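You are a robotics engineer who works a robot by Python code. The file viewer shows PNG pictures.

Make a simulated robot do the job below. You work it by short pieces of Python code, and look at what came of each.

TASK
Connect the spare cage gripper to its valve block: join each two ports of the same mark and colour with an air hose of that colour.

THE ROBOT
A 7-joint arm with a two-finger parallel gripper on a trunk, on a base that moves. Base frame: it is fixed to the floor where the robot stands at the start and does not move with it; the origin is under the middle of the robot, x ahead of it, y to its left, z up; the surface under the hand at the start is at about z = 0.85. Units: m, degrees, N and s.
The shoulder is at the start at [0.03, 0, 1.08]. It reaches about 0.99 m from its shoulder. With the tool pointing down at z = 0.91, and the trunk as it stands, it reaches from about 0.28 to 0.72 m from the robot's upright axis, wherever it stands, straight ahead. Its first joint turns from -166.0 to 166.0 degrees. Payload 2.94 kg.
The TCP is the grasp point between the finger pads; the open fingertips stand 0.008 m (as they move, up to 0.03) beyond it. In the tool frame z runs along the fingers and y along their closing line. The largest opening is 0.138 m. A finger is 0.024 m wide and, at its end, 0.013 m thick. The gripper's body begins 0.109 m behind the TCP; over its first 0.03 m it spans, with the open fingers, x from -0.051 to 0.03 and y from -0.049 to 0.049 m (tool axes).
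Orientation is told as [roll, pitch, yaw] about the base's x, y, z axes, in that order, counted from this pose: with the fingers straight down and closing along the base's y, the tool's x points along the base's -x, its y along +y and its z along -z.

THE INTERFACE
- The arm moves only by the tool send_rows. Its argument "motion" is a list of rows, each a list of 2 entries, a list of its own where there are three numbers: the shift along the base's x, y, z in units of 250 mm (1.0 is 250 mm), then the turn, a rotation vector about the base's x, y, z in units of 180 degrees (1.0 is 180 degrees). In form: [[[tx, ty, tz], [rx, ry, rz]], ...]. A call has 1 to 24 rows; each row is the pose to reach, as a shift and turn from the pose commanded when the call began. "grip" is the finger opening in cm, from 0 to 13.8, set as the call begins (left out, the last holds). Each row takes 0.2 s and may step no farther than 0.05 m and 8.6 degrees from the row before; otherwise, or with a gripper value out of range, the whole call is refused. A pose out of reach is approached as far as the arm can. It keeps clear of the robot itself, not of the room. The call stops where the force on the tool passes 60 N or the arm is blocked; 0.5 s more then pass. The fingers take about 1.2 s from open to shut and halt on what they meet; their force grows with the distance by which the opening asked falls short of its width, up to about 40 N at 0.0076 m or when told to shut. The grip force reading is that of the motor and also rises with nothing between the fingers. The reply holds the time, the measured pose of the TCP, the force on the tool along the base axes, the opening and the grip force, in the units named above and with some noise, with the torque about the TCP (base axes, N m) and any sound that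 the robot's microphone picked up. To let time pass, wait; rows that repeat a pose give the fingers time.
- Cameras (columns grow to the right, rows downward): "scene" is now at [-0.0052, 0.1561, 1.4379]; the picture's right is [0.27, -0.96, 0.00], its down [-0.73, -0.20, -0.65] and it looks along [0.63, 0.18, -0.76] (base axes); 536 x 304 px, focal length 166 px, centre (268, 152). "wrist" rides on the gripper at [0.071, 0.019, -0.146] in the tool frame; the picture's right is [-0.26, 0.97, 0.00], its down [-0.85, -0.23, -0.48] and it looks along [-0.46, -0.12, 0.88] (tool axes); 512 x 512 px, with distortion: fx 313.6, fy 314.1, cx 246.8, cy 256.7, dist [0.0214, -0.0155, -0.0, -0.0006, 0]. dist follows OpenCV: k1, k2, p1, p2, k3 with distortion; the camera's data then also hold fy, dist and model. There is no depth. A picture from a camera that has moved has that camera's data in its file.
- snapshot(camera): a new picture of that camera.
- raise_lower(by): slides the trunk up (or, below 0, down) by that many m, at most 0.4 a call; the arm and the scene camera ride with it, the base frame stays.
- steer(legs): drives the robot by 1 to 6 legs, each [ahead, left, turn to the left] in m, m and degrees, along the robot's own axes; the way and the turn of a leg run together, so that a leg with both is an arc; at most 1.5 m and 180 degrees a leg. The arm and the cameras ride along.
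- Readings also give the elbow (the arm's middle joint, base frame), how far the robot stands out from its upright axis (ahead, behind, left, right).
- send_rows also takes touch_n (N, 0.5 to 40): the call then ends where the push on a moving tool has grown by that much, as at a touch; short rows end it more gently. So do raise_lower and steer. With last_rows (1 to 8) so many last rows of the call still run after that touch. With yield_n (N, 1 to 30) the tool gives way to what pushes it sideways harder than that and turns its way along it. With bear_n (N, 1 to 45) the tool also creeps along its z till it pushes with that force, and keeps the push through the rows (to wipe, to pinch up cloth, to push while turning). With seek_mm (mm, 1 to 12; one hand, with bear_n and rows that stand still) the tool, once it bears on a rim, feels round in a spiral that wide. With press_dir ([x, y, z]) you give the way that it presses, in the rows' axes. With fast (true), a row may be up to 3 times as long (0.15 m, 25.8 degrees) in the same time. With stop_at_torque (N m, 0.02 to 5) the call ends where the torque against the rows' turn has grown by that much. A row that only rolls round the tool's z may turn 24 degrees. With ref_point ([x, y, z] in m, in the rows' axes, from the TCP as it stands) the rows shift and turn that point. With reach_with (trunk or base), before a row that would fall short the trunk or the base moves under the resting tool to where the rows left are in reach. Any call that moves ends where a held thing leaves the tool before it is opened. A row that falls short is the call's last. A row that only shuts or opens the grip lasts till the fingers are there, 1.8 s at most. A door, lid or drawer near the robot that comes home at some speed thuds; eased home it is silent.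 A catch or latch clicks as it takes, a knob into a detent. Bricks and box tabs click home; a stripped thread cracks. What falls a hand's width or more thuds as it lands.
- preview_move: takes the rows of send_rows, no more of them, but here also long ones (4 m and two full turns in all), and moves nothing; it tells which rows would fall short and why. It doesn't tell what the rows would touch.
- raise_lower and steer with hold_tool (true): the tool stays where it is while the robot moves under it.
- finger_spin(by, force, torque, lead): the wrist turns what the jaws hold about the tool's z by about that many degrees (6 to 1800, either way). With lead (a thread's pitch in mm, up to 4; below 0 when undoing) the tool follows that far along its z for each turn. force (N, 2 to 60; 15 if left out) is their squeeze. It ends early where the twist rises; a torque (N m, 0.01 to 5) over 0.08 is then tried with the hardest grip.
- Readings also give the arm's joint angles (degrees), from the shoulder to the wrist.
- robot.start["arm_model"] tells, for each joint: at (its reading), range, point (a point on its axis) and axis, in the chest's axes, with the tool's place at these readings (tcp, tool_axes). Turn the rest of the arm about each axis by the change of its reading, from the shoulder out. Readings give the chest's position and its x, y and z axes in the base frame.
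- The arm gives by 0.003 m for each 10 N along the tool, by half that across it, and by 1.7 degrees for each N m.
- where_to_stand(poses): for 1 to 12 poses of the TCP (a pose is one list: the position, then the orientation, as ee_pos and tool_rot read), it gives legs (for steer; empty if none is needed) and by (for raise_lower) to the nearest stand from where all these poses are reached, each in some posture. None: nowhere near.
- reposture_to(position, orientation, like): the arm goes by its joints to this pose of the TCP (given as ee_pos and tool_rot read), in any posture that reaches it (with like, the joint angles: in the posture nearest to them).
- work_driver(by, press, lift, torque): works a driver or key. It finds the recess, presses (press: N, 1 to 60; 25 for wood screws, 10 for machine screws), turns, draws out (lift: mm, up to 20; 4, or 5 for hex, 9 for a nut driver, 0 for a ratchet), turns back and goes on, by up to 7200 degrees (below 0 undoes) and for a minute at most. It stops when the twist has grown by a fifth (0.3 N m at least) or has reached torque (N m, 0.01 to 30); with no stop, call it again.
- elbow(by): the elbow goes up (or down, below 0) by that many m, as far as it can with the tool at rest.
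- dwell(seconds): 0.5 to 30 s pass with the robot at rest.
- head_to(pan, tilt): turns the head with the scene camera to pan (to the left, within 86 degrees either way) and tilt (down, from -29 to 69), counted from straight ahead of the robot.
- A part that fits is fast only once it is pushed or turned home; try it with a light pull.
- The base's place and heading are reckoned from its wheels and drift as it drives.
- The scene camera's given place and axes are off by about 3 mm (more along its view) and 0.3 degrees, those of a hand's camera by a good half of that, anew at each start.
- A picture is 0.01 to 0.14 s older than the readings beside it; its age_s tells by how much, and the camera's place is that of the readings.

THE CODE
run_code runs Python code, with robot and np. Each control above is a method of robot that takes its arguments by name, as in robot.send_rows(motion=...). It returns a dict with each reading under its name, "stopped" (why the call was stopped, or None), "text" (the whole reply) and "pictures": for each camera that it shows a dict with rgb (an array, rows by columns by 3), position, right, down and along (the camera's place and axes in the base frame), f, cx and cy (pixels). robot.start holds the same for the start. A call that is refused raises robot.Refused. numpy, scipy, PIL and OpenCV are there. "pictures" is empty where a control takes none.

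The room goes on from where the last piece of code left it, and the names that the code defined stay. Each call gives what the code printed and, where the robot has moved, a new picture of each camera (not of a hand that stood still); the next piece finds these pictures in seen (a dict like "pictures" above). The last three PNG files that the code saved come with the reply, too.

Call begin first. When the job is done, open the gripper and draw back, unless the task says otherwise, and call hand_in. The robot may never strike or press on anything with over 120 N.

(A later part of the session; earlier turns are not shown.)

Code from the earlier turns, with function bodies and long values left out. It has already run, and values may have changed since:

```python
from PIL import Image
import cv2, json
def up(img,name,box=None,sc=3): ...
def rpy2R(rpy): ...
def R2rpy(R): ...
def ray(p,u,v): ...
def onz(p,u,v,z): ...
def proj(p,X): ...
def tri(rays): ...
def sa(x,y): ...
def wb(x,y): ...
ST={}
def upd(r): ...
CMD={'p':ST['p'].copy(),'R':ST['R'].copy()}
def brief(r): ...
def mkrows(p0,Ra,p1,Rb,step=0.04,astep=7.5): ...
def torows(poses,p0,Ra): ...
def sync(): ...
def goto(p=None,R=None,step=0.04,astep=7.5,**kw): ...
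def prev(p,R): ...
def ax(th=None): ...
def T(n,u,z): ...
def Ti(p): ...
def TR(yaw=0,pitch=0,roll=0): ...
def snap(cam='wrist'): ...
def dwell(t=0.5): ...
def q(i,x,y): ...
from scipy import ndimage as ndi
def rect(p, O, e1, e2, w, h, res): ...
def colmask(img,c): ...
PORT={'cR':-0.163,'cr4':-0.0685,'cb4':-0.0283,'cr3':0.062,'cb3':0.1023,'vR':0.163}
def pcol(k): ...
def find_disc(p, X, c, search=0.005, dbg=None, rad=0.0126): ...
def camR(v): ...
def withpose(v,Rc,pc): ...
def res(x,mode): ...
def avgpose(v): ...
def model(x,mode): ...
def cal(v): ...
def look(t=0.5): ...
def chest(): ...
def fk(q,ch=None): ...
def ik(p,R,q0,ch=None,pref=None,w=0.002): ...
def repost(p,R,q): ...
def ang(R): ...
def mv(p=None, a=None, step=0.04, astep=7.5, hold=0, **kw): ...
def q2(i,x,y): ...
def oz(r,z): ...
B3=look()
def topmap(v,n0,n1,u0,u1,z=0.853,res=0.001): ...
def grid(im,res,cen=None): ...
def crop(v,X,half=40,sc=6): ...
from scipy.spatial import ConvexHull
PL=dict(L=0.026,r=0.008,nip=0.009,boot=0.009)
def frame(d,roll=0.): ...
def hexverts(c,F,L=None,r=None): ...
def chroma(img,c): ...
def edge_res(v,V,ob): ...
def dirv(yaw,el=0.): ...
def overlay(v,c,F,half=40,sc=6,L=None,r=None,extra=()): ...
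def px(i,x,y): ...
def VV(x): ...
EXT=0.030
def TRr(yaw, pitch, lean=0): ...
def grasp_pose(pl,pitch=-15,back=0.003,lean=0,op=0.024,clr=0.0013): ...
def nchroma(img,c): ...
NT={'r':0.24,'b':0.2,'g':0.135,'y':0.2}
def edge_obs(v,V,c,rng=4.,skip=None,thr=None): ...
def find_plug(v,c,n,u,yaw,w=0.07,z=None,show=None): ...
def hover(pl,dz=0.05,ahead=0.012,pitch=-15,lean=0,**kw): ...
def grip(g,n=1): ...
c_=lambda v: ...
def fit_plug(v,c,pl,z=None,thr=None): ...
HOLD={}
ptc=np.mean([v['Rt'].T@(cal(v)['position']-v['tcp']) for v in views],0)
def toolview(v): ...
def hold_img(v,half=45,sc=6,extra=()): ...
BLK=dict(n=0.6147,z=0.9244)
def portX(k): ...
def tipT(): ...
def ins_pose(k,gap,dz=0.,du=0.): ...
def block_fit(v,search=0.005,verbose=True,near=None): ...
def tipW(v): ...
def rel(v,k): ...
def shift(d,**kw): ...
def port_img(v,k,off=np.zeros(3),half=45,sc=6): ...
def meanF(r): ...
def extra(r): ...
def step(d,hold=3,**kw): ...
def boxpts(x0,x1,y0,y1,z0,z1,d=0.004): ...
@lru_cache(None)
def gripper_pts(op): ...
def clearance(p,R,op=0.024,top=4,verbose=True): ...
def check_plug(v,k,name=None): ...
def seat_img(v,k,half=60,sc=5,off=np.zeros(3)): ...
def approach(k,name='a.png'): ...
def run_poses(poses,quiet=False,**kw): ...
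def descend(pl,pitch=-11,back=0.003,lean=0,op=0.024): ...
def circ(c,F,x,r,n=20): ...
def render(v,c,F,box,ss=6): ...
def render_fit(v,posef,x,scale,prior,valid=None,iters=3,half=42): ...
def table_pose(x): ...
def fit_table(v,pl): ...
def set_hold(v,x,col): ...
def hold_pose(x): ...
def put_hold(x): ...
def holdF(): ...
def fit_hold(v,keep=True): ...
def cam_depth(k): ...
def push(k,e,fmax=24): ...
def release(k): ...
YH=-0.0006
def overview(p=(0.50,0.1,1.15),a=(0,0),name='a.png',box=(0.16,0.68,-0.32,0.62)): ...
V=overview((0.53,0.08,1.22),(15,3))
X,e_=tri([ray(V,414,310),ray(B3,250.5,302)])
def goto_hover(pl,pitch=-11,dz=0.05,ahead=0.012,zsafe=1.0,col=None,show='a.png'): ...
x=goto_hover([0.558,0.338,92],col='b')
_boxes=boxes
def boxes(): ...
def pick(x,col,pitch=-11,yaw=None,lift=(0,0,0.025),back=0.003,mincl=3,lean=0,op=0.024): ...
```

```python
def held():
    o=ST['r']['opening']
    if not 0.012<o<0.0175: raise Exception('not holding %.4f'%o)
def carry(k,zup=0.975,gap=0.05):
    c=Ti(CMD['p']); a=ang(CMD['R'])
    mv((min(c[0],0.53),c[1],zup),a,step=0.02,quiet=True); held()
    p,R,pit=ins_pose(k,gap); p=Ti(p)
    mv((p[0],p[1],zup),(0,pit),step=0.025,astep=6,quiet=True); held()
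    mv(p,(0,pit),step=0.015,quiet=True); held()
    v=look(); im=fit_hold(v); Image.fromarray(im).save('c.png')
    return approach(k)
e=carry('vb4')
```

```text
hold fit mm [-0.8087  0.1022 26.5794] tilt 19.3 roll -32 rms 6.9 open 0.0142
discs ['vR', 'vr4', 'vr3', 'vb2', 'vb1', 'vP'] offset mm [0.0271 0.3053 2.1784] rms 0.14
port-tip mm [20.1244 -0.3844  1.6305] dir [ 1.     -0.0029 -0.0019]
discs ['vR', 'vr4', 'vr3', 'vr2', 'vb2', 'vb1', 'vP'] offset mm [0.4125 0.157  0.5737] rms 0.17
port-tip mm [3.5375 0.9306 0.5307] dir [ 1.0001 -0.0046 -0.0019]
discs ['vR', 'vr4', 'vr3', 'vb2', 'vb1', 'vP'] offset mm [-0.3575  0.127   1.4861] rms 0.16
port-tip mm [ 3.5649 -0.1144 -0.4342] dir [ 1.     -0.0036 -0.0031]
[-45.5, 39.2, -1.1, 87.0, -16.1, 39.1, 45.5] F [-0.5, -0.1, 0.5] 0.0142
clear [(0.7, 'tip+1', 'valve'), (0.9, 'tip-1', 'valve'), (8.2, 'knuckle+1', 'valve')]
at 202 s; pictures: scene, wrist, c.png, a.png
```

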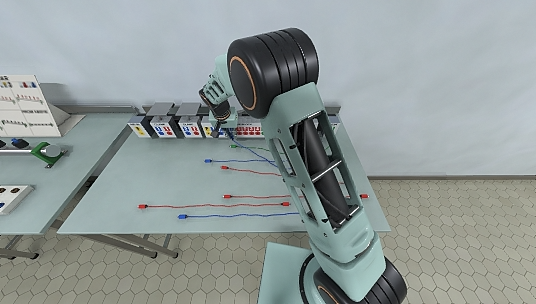

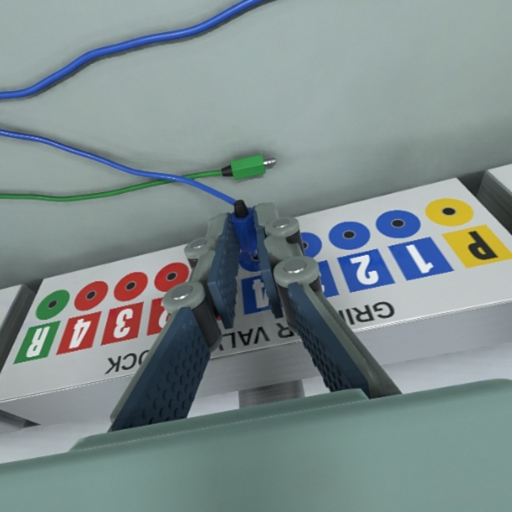

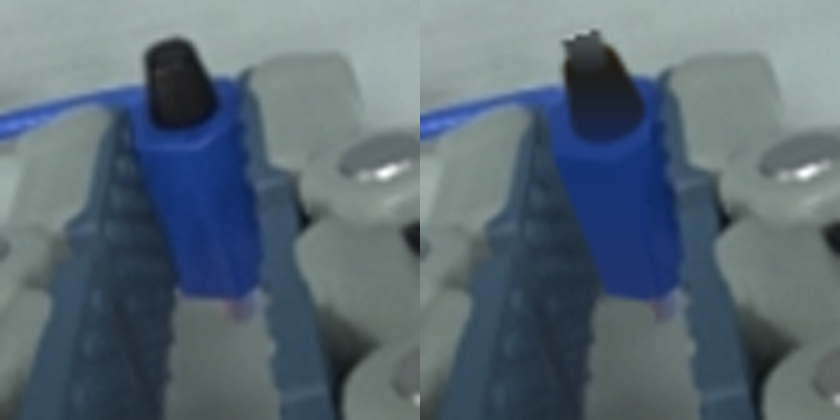

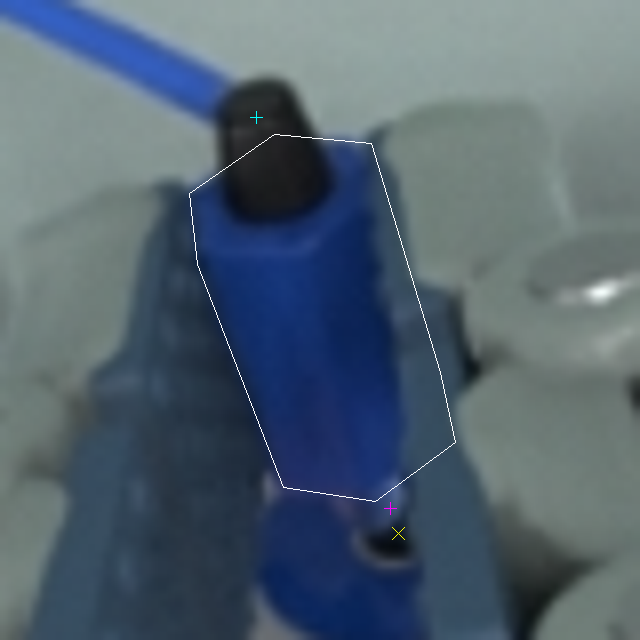

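```python
v=ST['v']; SC=snap('scene'); up(SC['rgb'],'a.png',(170,80,370,200),6)
_render=render
def render(v,c,F,box,ss=6):
    lab=_render(v,c,F,box,ss)
    if NOHOSE[0]:
        lab[lab==9]=0; x0,y0,w,h=box; L=PL['L']
        uv=(proj(v,np.vstack([circ(c,F,-L/2,.0043),circ(c,F,-L/2-PL['boot'],.0030)]))-[x0,y0]+0.5)*ss-0.5; uv=uv[ConvexHull(uv).vertices]
        cv2.fillConvexPoly(lab,np.round(uv*16).astype(np.int32),8,shift=4)
    return lab
NOHOSE=[True]
tv=toolview(v); op=v['open']
def finger_valid(v):
    tv=toolview(v); op=v['open']; valid=np.ones((512,512),np.uint8)
    for P in (boxpts(-.012,.012,op/2+YH,op/2+.012,0,EXT,1),boxpts(-.0135,.0135,op/2+YH,op/2+.012,-.04,0,1)):
        uv=proj(tv,P); cv2.fillConvexPoly(valid,np.round(uv[ConvexHull(uv).vertices]).astype(np.int32),0)
    return ndi.binary_erosion(valid>0,iterations=2)
ims=[]
for z0 in (0.026,0.030):
    xx,rms,im=render_fit(tv,hold_pose,np.array([-0.001-(z0-0.026)*0.42,-0.00035,z0,10,-30]),np.array([2e-4,2e-4,2e-4,1,3]),lambda x:[(x[1]+0.00035)/0.00003,(x[4]+30)/5],valid=finger_valid(v),iters=4)
    print(xx[:3]*1000,xx[3:],rms); ims.append(im)
Image.fromarray(np.vstack(ims)).save('b.png')
r=dwell(2); print(meanF(r),r['opening'],r['torque'])
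```

```text
[-1.8422 -0.365  28.181 ] [ 11.1091 -40.4528] 4.932306462276639
[-1.8787 -0.3702 28.2596] [ 11.0302 -39.5534] 4.942230614658249
[ 0.0946 -0.0382 -0.11  ] 0.0142 [0.01, 0.03, 0.03]
at 204 s; pictures: scene, wrist, a.png, b.png
```

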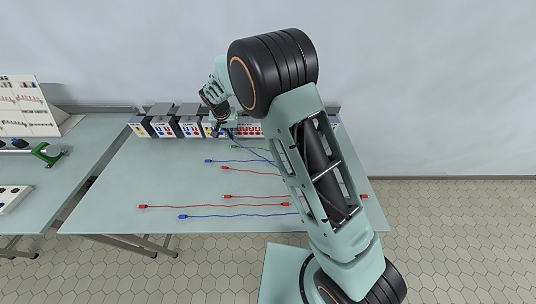

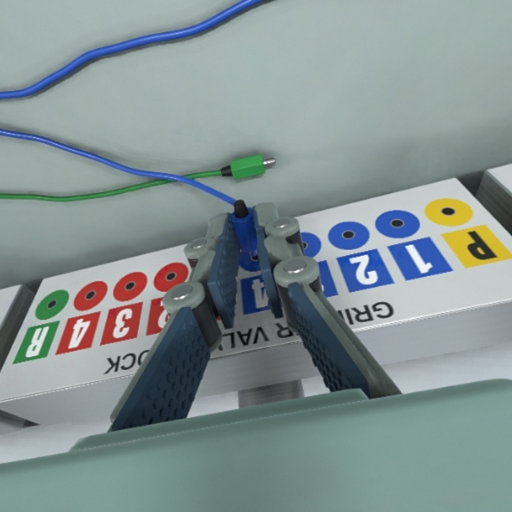

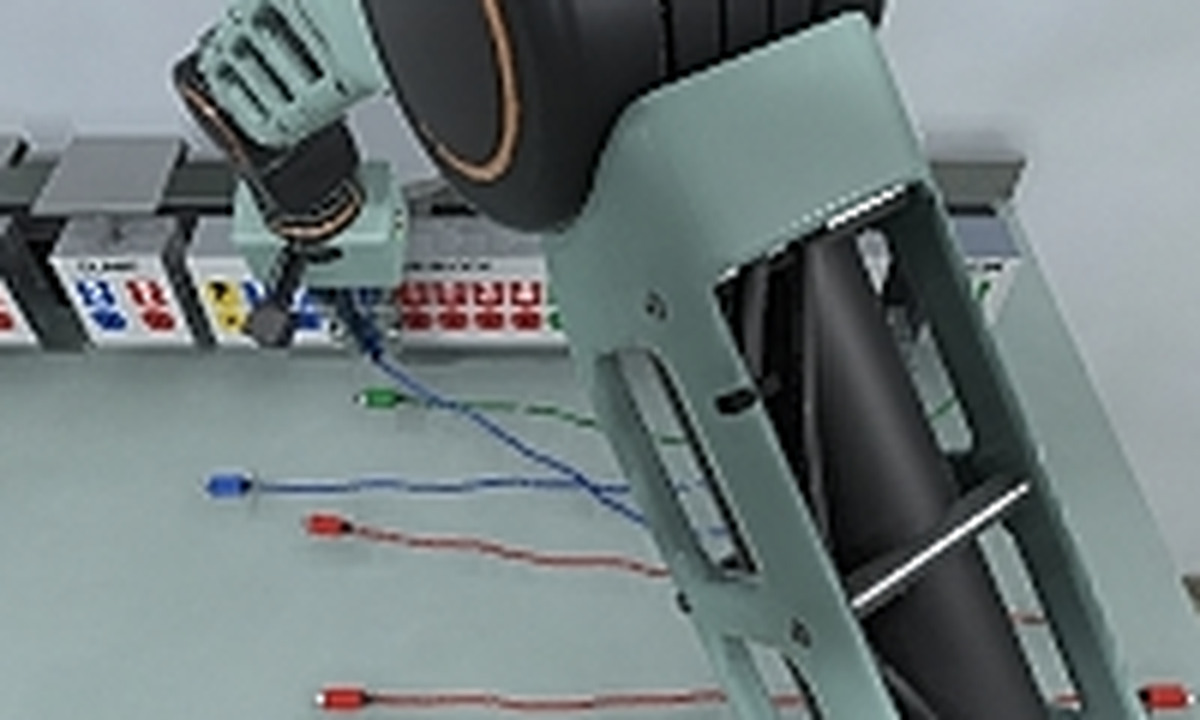

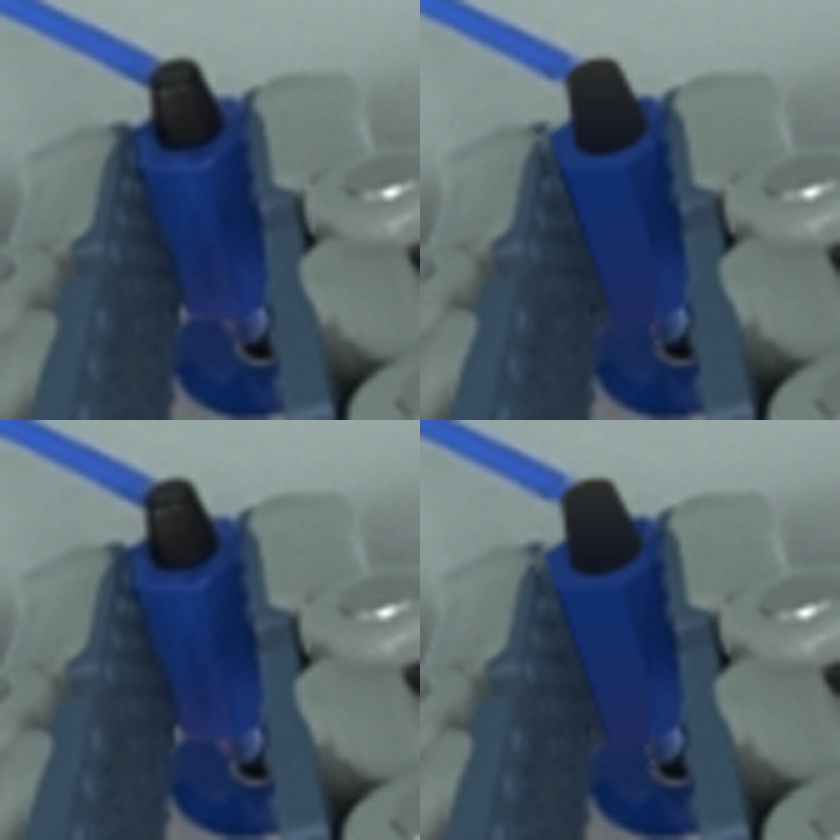

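```python
YH=-0.00035
def fit_hold(v,keep=True):
    tv=toolview(v); op=v['open']; valid=finger_valid(v); x0=HOLD['x0']; los=x0[:3]-ptc; los/=np.linalg.norm(los); best=None
    flat=op<0.0152
    for nh in (False,True):
      NOHOSE[0]=nh
      for rl in ([0] if not flat else [30]):
        xs=HOLD['x'].copy(); xs[4]=rl; xs[1]=YH
        o=render_fit(tv,hold_pose,xs,np.array([2e-4,2e-4,2e-4,1,3]),lambda x:[(x[:3]-x0[:3])@los/(0.003 if flat else 0.0002),(x[1]-YH)/(0.00003 if flat else 0.0002),(x[3]-x0[3])/3,(x[4]-rl)/(3 if flat else 30)],valid=valid,iters=3 if flat else 2)
        if best is None or o[1]<best[1]: best=o
    NOHOSE[0]=False
    x,rms,im=best
    print('hold fit mm',x[:3]*1000,'tilt %.1f roll %.0f rms %.1f open %.4f'%(x[3],x[4],rms,op))
    if keep: put_hold(x)
    return im
put_hold(xx)
r=shift([-0.012,0,0],step=0.006,quiet=True)
p,R,pit=ins_pose('vb4',0.035); r=mv(Ti(p),(0,pit),step=0.01,quiet=True)
v=look(); Image.fromarray(fit_hold(v)).save('b.png')
e=approach('vb4')
```

```text
hold fit mm [-1.7892 -0.382  29.6881] tilt 15.1 roll 24 rms 4.8 open 0.0142
discs ['vR', 'vr4', 'vr3', 'vb2', 'vb1', 'vP'] offset mm [-0.1858  0.344   1.844 ] rms 0.14
port-tip mm [19.6093 -0.2386  1.1345] dir [ 1.     -0.0061 -0.0057]
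discs ['vR', 'vr4', 'vr3', 'vr2', 'vb2', 'vb1', 'vP'] offset mm [-0.4427  0.1047  1.7521] rms 0.13
port-tip mm [3.7626 0.2067 1.2066] dir [ 1.     -0.005  -0.0055]
discs ['vR', 'vr4', 'vr3', 'vr2', 'vb2', 'vb1', 'vP'] offset mm [-0.2638  0.8099  0.961 ] rms 0.12
port-tip mm [ 3.8011  0.2554 -0.2566] dir [ 0.9999 -0.0045 -0.0055]
[-42.6, 40.8, 1.6, 82.2, -13.0, 45.3, 41.5] F [0.2, -0.6, 0.4] 0.0142
clear [(3.0, 'tip+1', 'valve'), (3.2, 'tip-1', 'valve'), (8.1, 'knuckle+1', 'valve')]
at 210 s; pictures: scene, wrist, b.png, a.png
```

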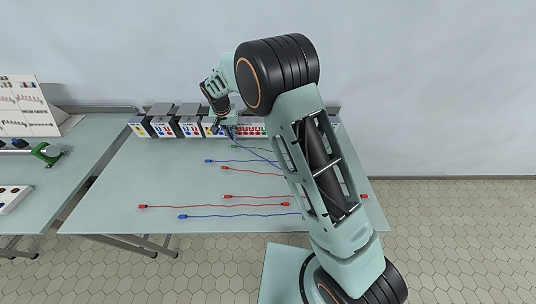

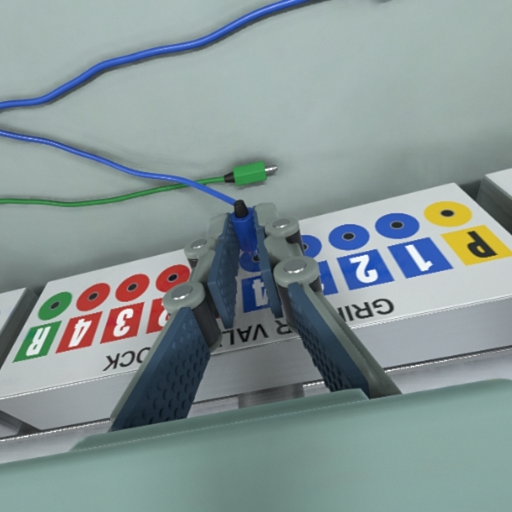

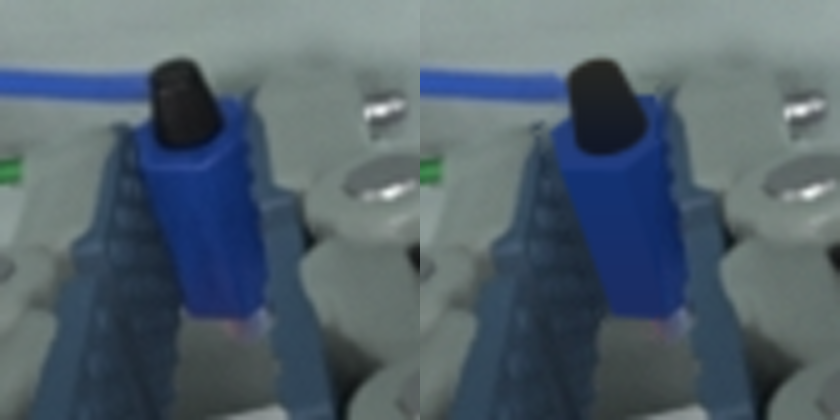

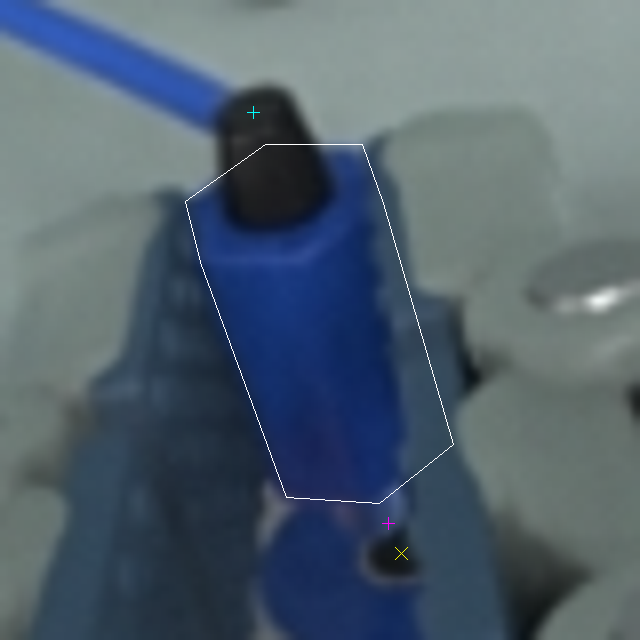

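```python
ok=push('vb4',e); print(ok,ST['r']['opening'])
Image.fromarray(hold_img(look(0))).save('b.png')
if ok:
    v=release('vb4'); Image.fromarray(seat_img(v,'vb4')).save('a.png')
```

```text
| ['heard: snap']
0:(0.2 0.0 0.0) 2:(-1.3 0.6 0.1) 4:(-3.7 -0.1 0.1) 6:(-5.3 -0.6 0.1) 8:(-7.7 -0.2 0.5) 10:(-9.2 -0.8 0.8) 12:(-12.1 -0.8 1.2) 14:(-10.2 -0.5 0.4)SNAP 16:(-11.9 -1.0 1.5) 18:(-15.3 -1.0 2.1) 20:(-18.9 -1.5 2.2)
seated depth [-9.4635 -0.548  -0.0199] snap True
pull [ 3.2251  0.8068 -0.69  ] depth [-9.4451 -0.4938 -0.209 ]
rest [ 2.5499  0.6796 -0.2   ]
True 0.0142
at 224 s; pictures: scene, wrist, b.png, a.png
```

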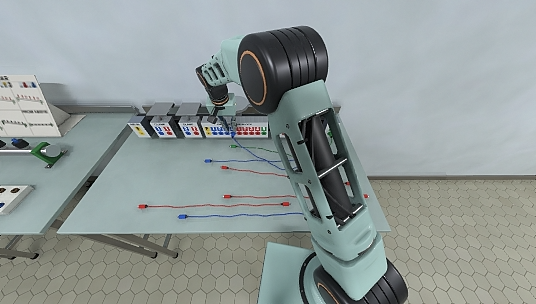

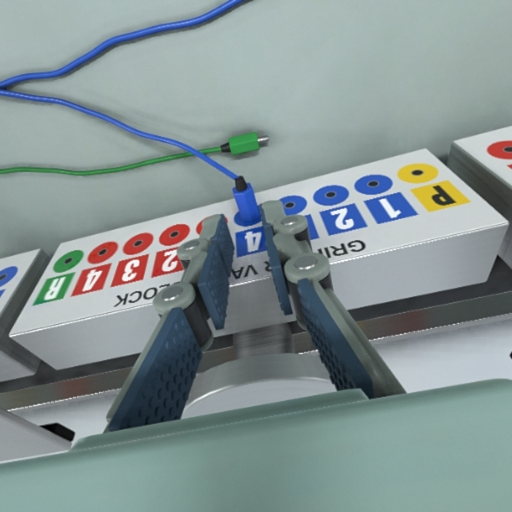

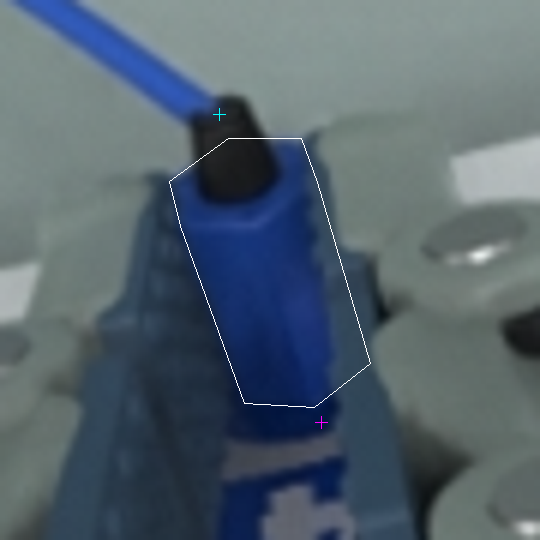

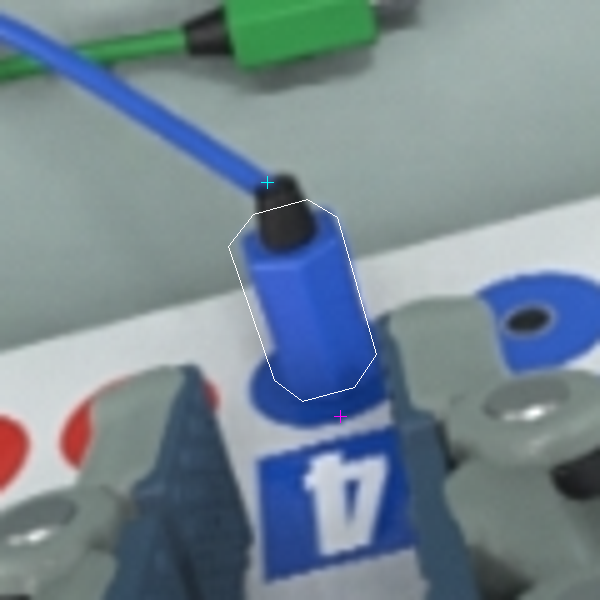

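```python
V=overview((0.52,0.13,1.16),(15,3),box=(0.3,0.68,-0.25,0.55))
up(V['rgb'],'b.png',None,2)
```

```text
q [-22.1, 23.2, 6.0, 75.0, -2.4, 85.1, 2.3] elbow [0.1893, 0.0689, 1.4468]
at 227 s; pictures: scene, wrist, a.png, b.png
```

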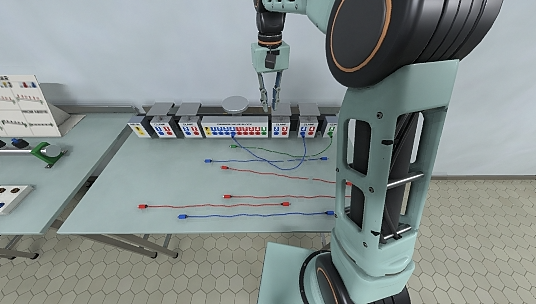

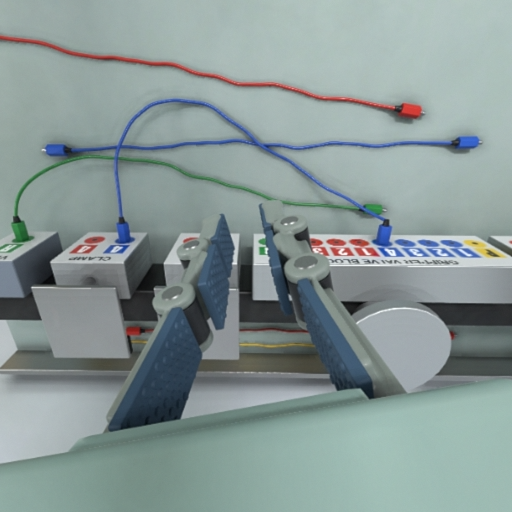

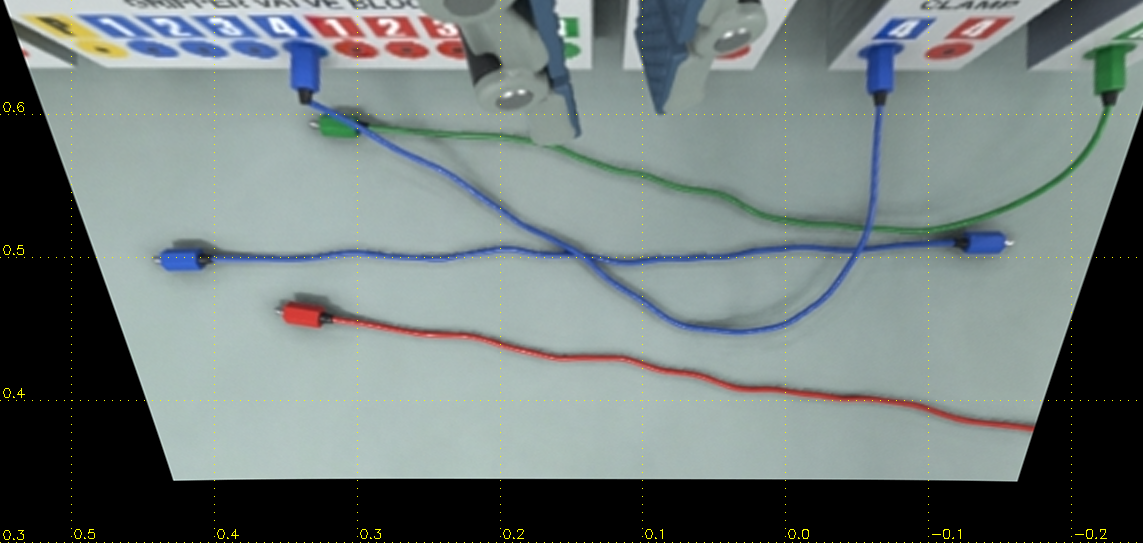

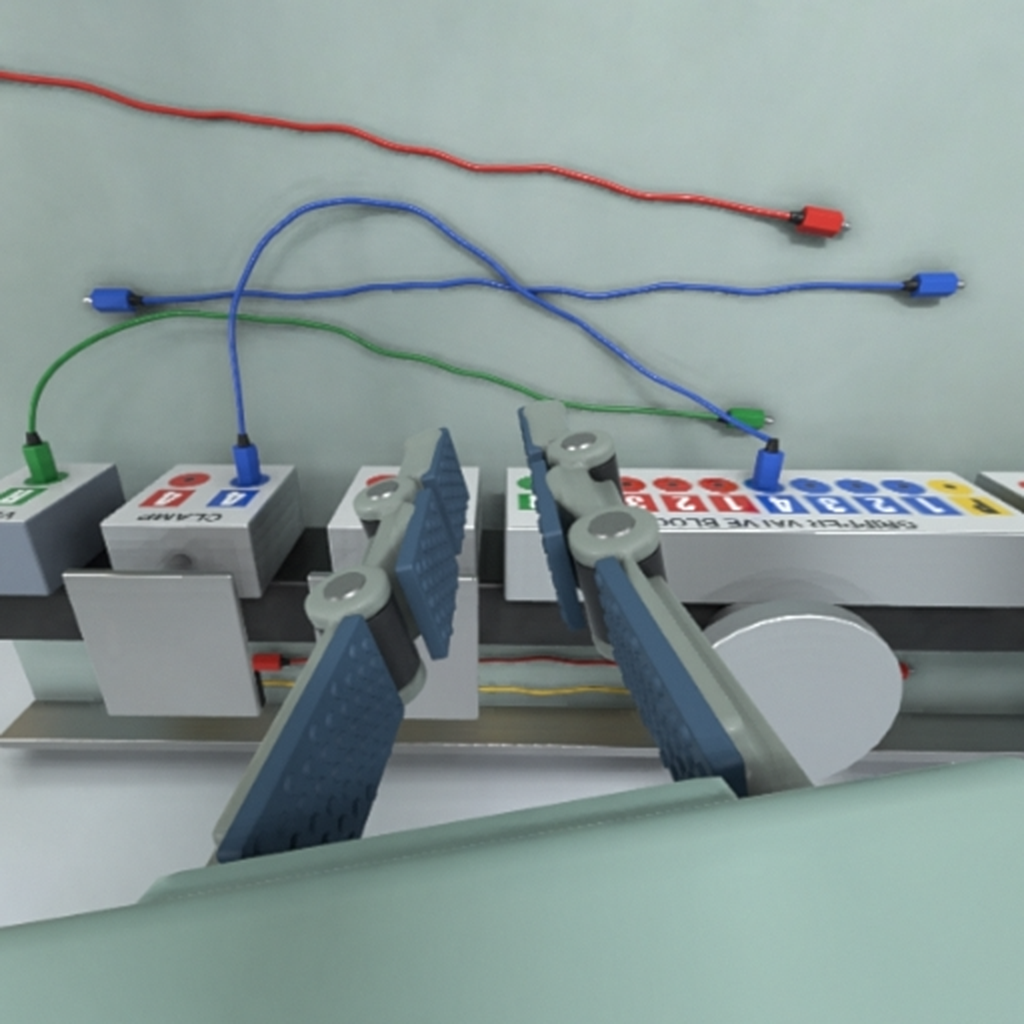

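```python
def find_hose(v,col,n,u,yaw,w=0.02,l=0.016,z=0.852):
    d=dirv(yaw); s_=np.cross([0,0,1.],d); res=0.0002
    im=rect(v,T(n,u,z),s_,d,2*w,2*l,res); m=nchroma(im,col)>NT[col]*1.1
    m=ndi.binary_opening(m,iterations=2); lab,nl=ndi.label(m); best=None
    for k in range(1,nl+1):
        yy,xx=np.nonzero(lab==k)
        if np.ptp(yy)<0.5*im.shape[0]: continue
        co=np.polyfit((yy+.5)*res-l,(xx+.5)*res-w,1)
        if best is None or abs(co[1])<abs(best[1]): best=co
    X=Ti(T(n,u,z)+s_*best[1]); out=np.array([X[0],X[1],yaw+np.degrees(np.arctan(best[0]))]); print('hose',out); return out
r=mv((0.55,0.11,1.0),(88,0),quiet=True,grip=2.0)
r=mv((0.553,0.115,0.935),(88,0),quiet=True); clearance(ST['p'],ST['R'],0.02)
v=look(); h=find_hose(v,'g',0.557,0.10,72)
p,R=grasp_pose([h[0],h[1],88],0,0,0,0.02,0); clearance(p,R,0.02); up(v['rgb'],'a.png',None,1.5)
```

```text
clear [(23.8, 'prox-1', 'c3'), (24.0, 'prox-1', 'valve'), (29.1, 'body', 'platec3'), (30.0, 'knuckle-1', 'c3')]
hose [ 0.5577  0.0998 75.5491]
clear [(5.2, 'body', 'valve'), (6.4, 'body', 'c3'), (17.5, 'body', 'platec3'), (18.5, 'prox-1', 'c3')]
at 231 s; pictures: scene, wrist, a.png
```

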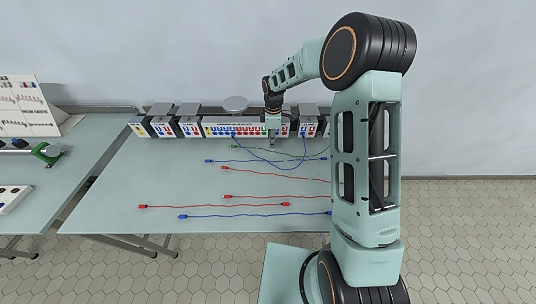

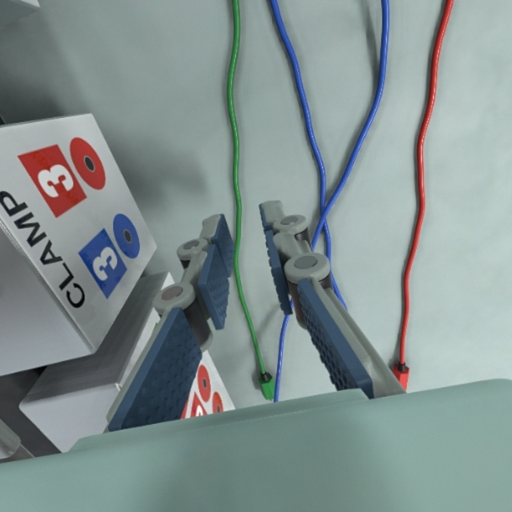

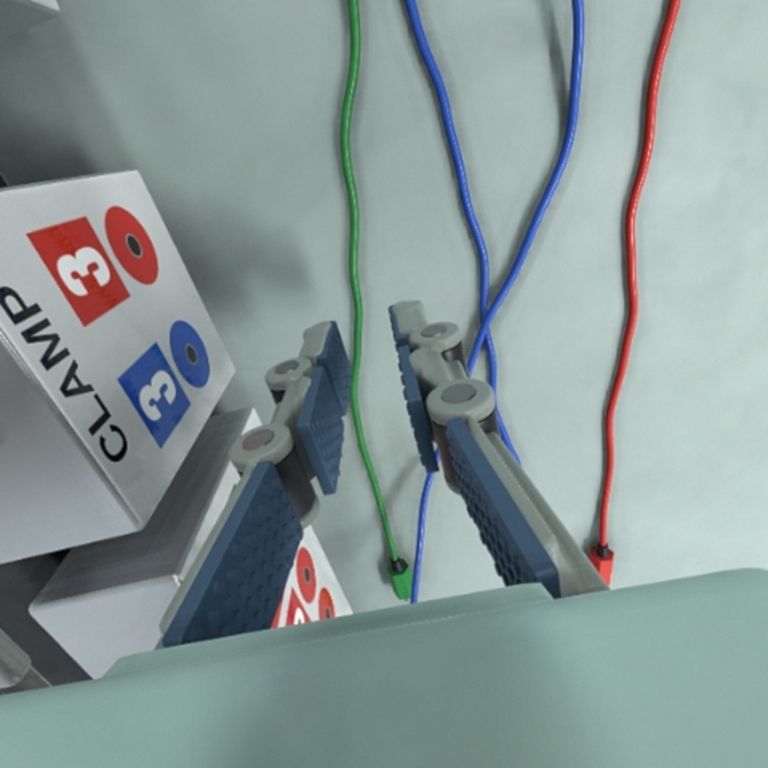

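```python
descend([h[0],h[1],88],0,0,0,0.02)
r=grip(0.1); brief(r)
r=shift([-0.005,-0.005,0.02],step=0.008); v=look(); up(v['rgb'],'a.png',None,1.5)
```

```text
touch True err mm [-0.3387 -0.1438 -0.7   ] F [ 0.0749 -0.0345  0.33  ]
t 236.4 pos [0.5293 0.2011 0.8795] rot [-0.4, 0.3, 98.6] F [0.7, -0.2, 0.3] T [0.02, 0.0, 0.01] open 0.0012 ff 40.0 stop None
   | mean force: [0.08, 0.22, 0.23]
   | joints allow a turn about the tool's z of: [290.0, -140.0]
t 237.6 pos [0.5258 0.1969 0.8985] rot [-0.4, 0.3, 98.6] F [-0.5, -0.7, -0.6] T [0.06, 0.03, -0.01] open 0.0012 ff 39.9 stop None
   | joints allow a turn about the tool's z of: [290.0, -140.0]
at 238 s; pictures: scene, wrist, a.png
```

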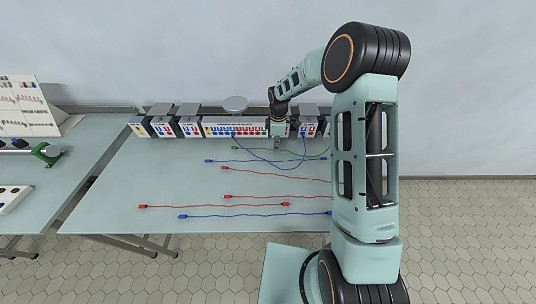

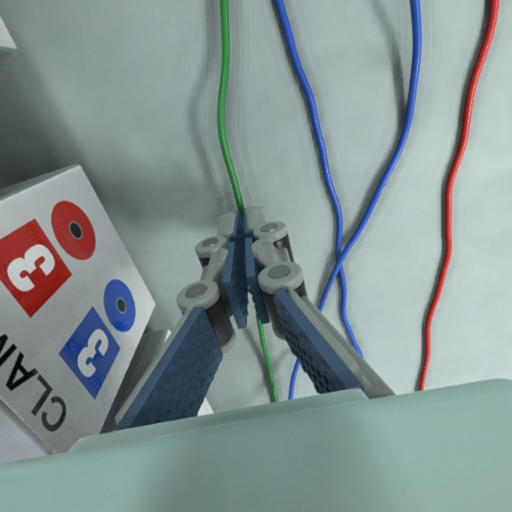

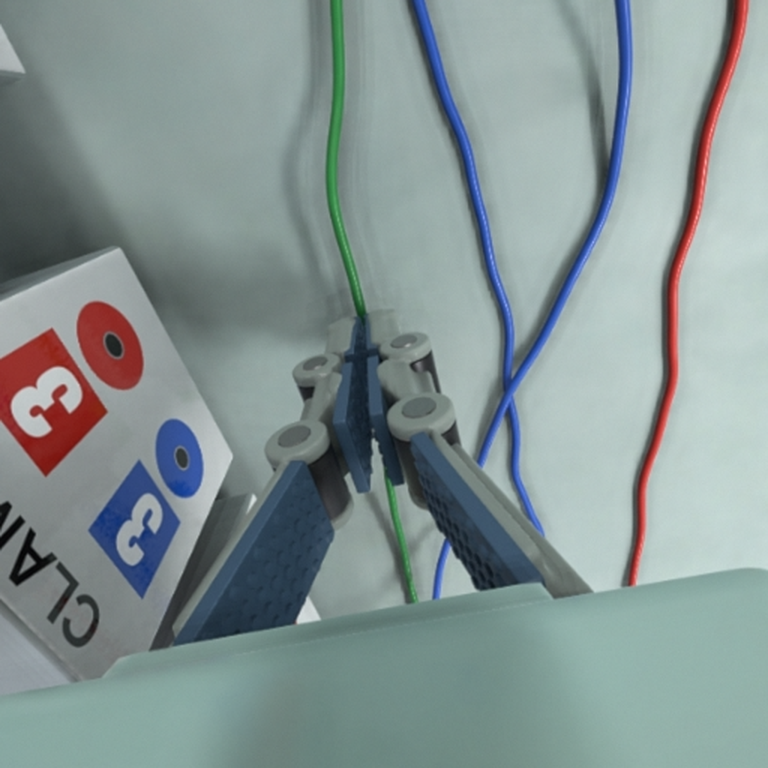

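```python
r=mv((0.50,0.04,0.915),(70,0),step=0.01,touch_n=4)
r=mv((0.445,0.005,0.915),(55,0),step=0.01,touch_n=4)
v=look(); up(v['rgb'],'a.png',None,1.5); SC=snap('scene'); up(SC['rgb'],'b.png',(170,80,370,200),6)
```

```text
t 241.6 pos [0.4838 0.1344 0.9153] rot [-0.1, -0.3, 80.7] F [-0.1, -0.3, 0.3] T [-0.01, -0.06, 0.03] open 0.0008 ff 40.0 stop None
   | joints allow a turn about the tool's z of: [280.0, -160.0]
t 244.6 pos [0.4369 0.0897 0.9152] rot [-0.1, -0.6, 65.2] F [2.5, 0.6, 0.4] T [-0.01, -0.06, 0.02] open 0.0008 ff 40.0 stop None
   | joints allow a turn about the tool's z of: [280.0, -170.0]
at 245 s; pictures: scene, wrist, a.png, b.png
```

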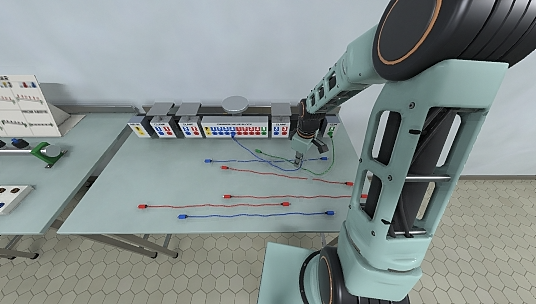

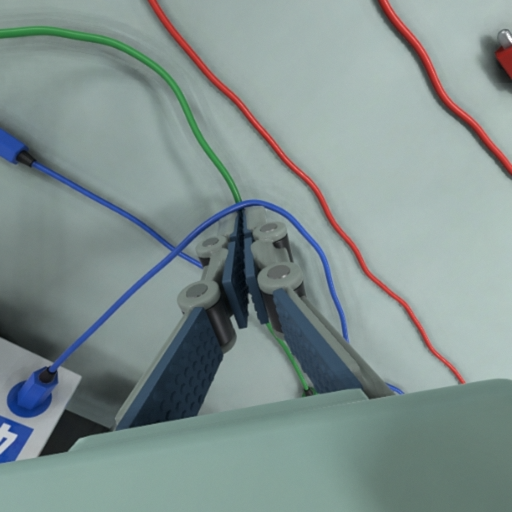

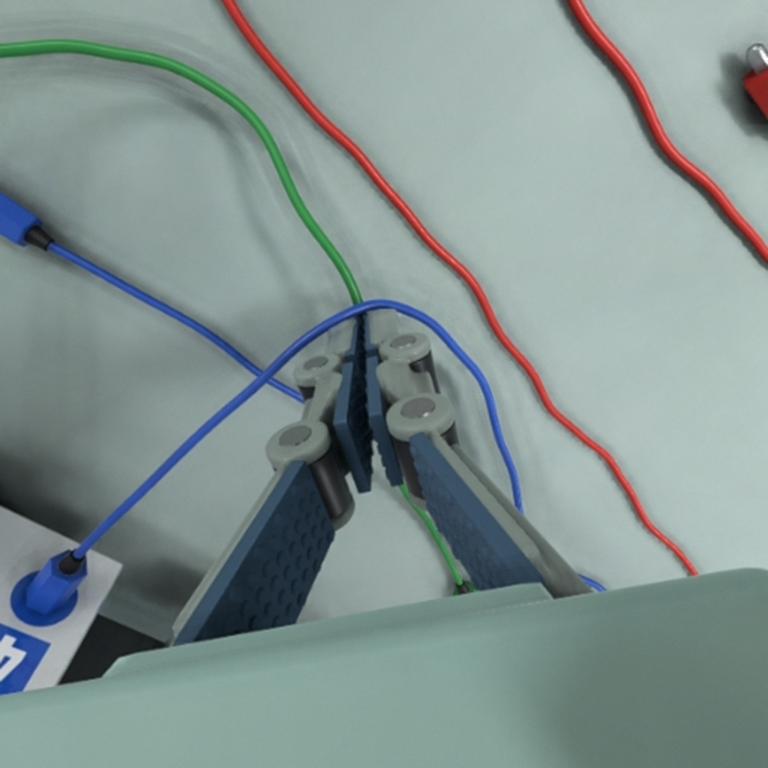

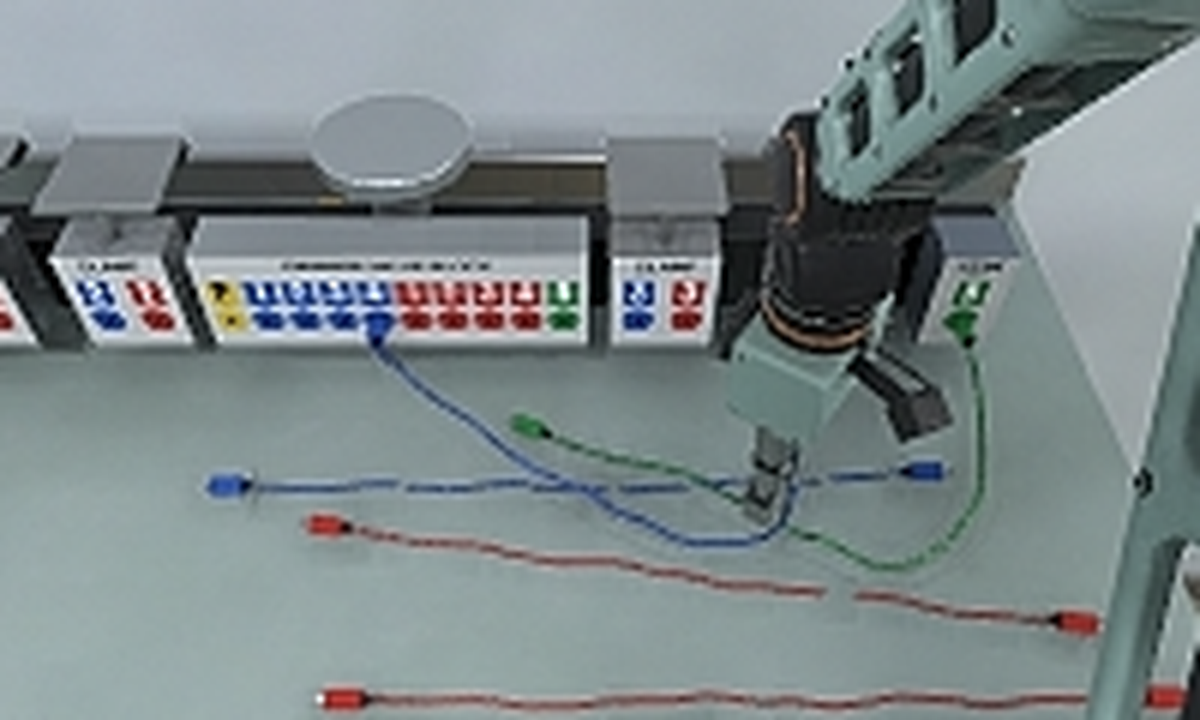

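```python
r=mv((0.456,0.012,0.887),(55,0),step=0.01,touch_n=4)
r=grip(1.4)
r=mv((0.46,0.014,0.96),(55,0),step=0.02,quiet=True)
V=overview((0.53,0.17,1.05),(30,0),box=(0.35,0.68,-0.1,0.45))
```

```text
t 246.8 pos [0.4476 0.0978 0.8865] rot [0.0, -0.4, 65.3] F [0.3, -0.2, 0.7] T [-0.04, -0.03, 0.01] open 0.0001 ff 39.6 stop None
   | joints allow a turn about the tool's z of: [280.0, -170.0]
q [-22.5, 28.2, 10.9, 86.0, -5.7, 66.5, -6.1] elbow [0.2098, 0.0824, 1.4317]
at 251 s; pictures: scene, wrist, a.png
```

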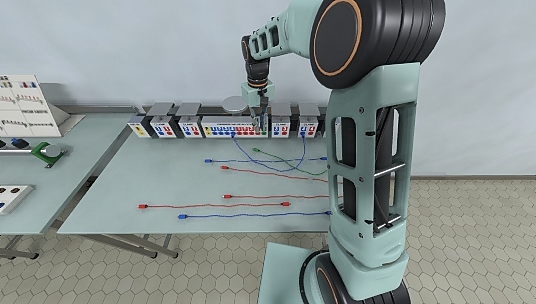

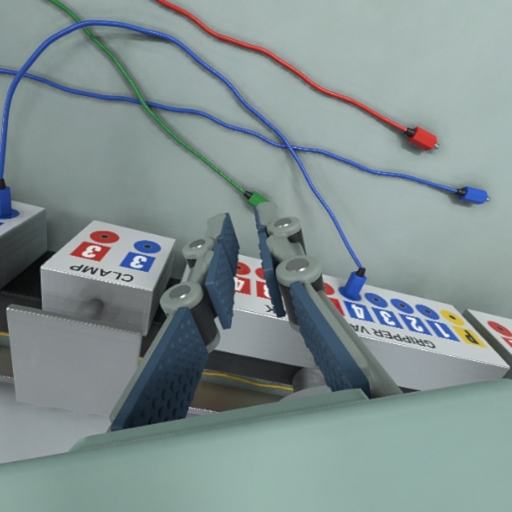

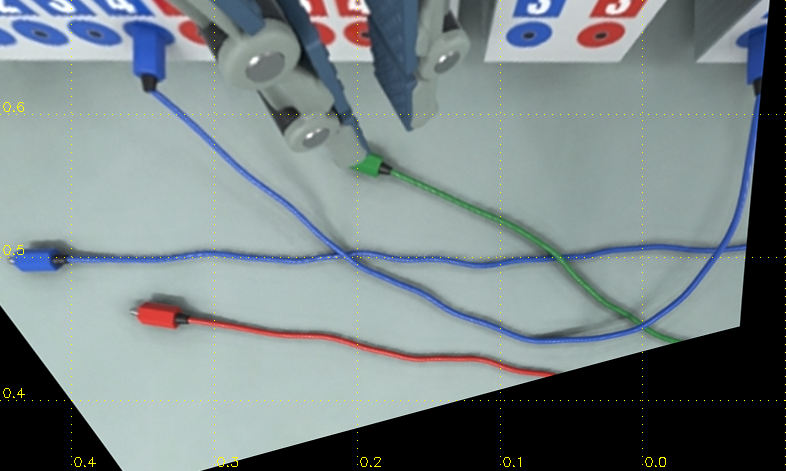

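```python
x=goto_hover([0.566,0.195,70],pitch=-13,col='g')
for yw,pt in [(x[2],-11),(x[2],-14),(x[2],-17),(x[2]-5,-14)]:
    p,R=grasp_pose([x[0],x[1],yw],pt,0.003,0,0.024,0); clearance(p,R,top=2)
```

```text
q [-11.2, 39.7, 21.9, 91.8, -4.5, 42.8, -49.8] elbow [0.28, 0.0624, 1.3842]
plug g n,u,yaw [ 0.567   0.1965 69.7544] rms 0.53 pts 52 score 47
table fit n,u,yaw,el,roll [ 0.5669  0.1959 69.6896  1.7828 -0.9042] rms 5.5
clear [(5.6, 'body', 'valve'), (15.0, 'prox-1', 'valve'), (15.5, 'knuckle-1', 'valve')]
clear [(4.3, 'body', 'valve'), (13.9, 'prox-1', 'valve')]
clear [(6.1, 'body', 'valve'), (15.5, 'prox-1', 'valve')]
clear [(8.0, 'body', 'valve'), (16.4, 'knuckle-1', 'valve')]
clear [(7.3, 'body', 'valve'), (16.7, 'knuckle-1', 'valve')]
at 254 s; pictures: scene, wrist, a.png
```

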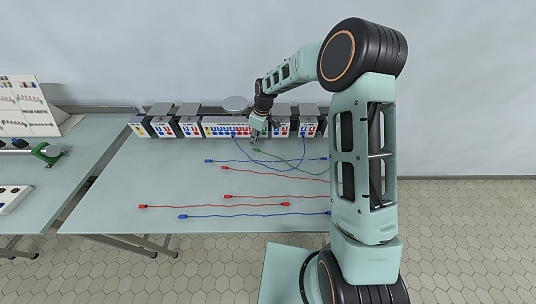

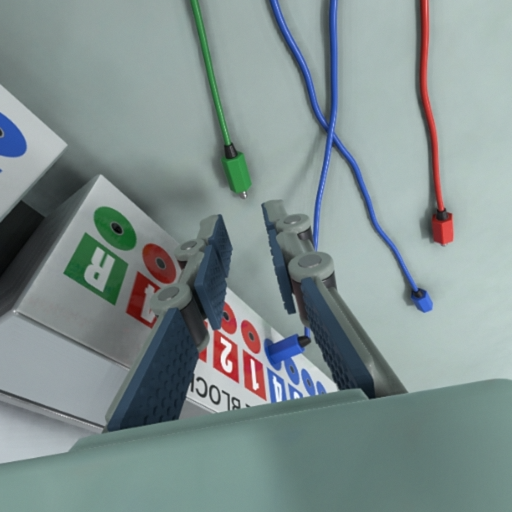

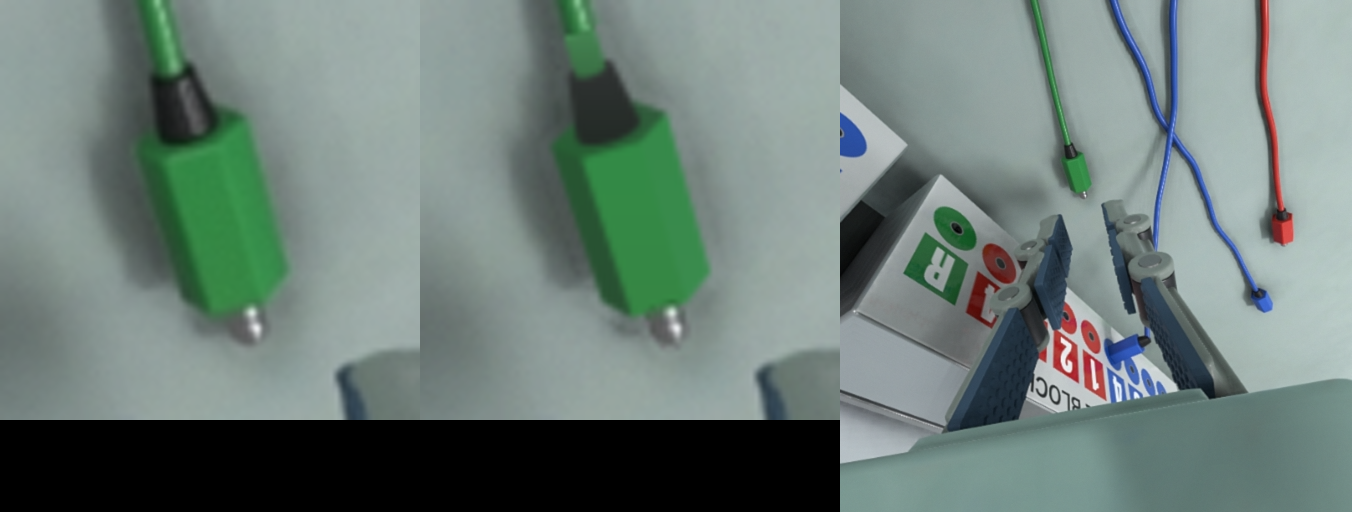

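```python
def pick(x,col,pitch=-11,yaw=None,lift=(0,0,0.025),back=0.004,mincl=3,lean=0,op=0.024):
    pl=np.array([x[0],x[1],x[2] if yaw is None else yaw])
    p,R=grasp_pose(pl,pitch,back,lean,op,0)
    if min(clearance(p,R,op,top=2),clearance(p+[0,0,0.02],R,op,verbose=False))<mincl: raise Exception('not clear')
    r=goto(p+[0,0,0.02],R,quiet=True,step=0.02)
    r=goto(p+[0,0,0.004],R,step=0.004,touch_n=4.0,quiet=True)
    if r['stopped']: print('EARLY TOUCH',Ti(ST['p']-p)*1000); raise Exception('early touch')
    tf=lambda v,x:render_fit(v,table_pose,np.array(x,float),np.array([2e-4,2e-4,1,1,3]),lambda x:[x[3]/4,x[4]/8],iters=2)
    v=look(); x2,rms,im=tf(v,x); set_hold(v,x2,col)
    cc=HOLD['pre']; ey=cc[1]-YH; ex=cc@HOLD['d']-np.array([0,0,EXT])@HOLD['d']-back
    corr=R[:,1]*np.clip(ey,-0.003,0.003)+dirv(pl[2])*np.clip(ex,-0.003,0.003); corr[2]=0; print('corr mm',corr*1000)
    r=goto(CMD['p']+corr,quiet=True)
    r=goto(CMD['p']-[0,0,0.008],step=0.001,touch_n=2.5,quiet=True); st=r['stopped']; r=dwell()
    print('touch',bool(st),'dz mm %.1f'%((ST['p']-p)[2]*1000),'F',meanF(r))
    if not st or abs((ST['p']-p)[2])>0.0028: raise Exception('odd touch')
    v=look(0); x2,rms,im=tf(v,x2); print('pre-close',x2,'rms %.1f'%rms); set_hold(v,x2,col)
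    r=grip(0); print('open',r['opening'],r['finger_force'],'F',meanF(r))
    r=shift(lift,step=0.008,quiet=True)
    v2=look(); im2=fit_hold(v2); Image.fromarray(np.vstack([im,im2])).save('b.png')
    return v2
v=pick(x,'g',-12,lift=(-0.01,-0.003,0.025))
e=carry('vR',zup=0.96)
```

```text
clear [(5.1, 'body', 'valve'), (14.8, 'prox-1', 'valve')]
in hand [-1.1314  0.0997 29.947 ] tilt 12.7 yaw off -0.3
corr mm [-0.9304 -2.7917  0.    ]
touch True dz mm -0.4 F [-0.0228 -0.0669  0.22  ]
pre-close [ 0.5662  0.1952 69.3497 -0.5109 -2.4745] rms 3.6
in hand [-4.5404 -0.1357 26.2315] tilt 12.9 yaw off -0.3
open 0.016 39.5 F [ 0.1438  0.1154 -0.02  ]
hold fit mm [-5.0716 -0.2616 26.3691] tilt 12.2 roll -0 rms 5.9 open 0.0160
hold fit mm [-5.1321 -0.4052 26.6335] tilt 13.2 roll 0 rms 5.8 open 0.0160
discs ['cr3', 'vr3', 'vr2', 'vr1'] offset mm [0.5837 0.2129 0.2477] rms 0.19
port-tip mm [19.0582  0.779   1.4016] dir [ 1.      0.0013 -0.0006]
discs ['cr3', 'vr3', 'vr2', 'vr1'] offset mm [-0.4041 -0.2964 -0.1609] rms 0.18
port-tip mm [ 3.8289  0.1207 -0.1068] dir [ 1.     -0.0003 -0.0017]
[-30.8, 32.7, -2.7, 97.4, -3.8, 37.6, 20.9] F [-0.4, -0.1, 0.0] 0.016
clear [(5.0, 'tip+1', 'valve'), (5.0, 'tip-1', 'valve'), (9.4, 'knuckle+1', 'valve')]
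at 270 s; pictures: scene, wrist, b.png, c.png, a.png
```

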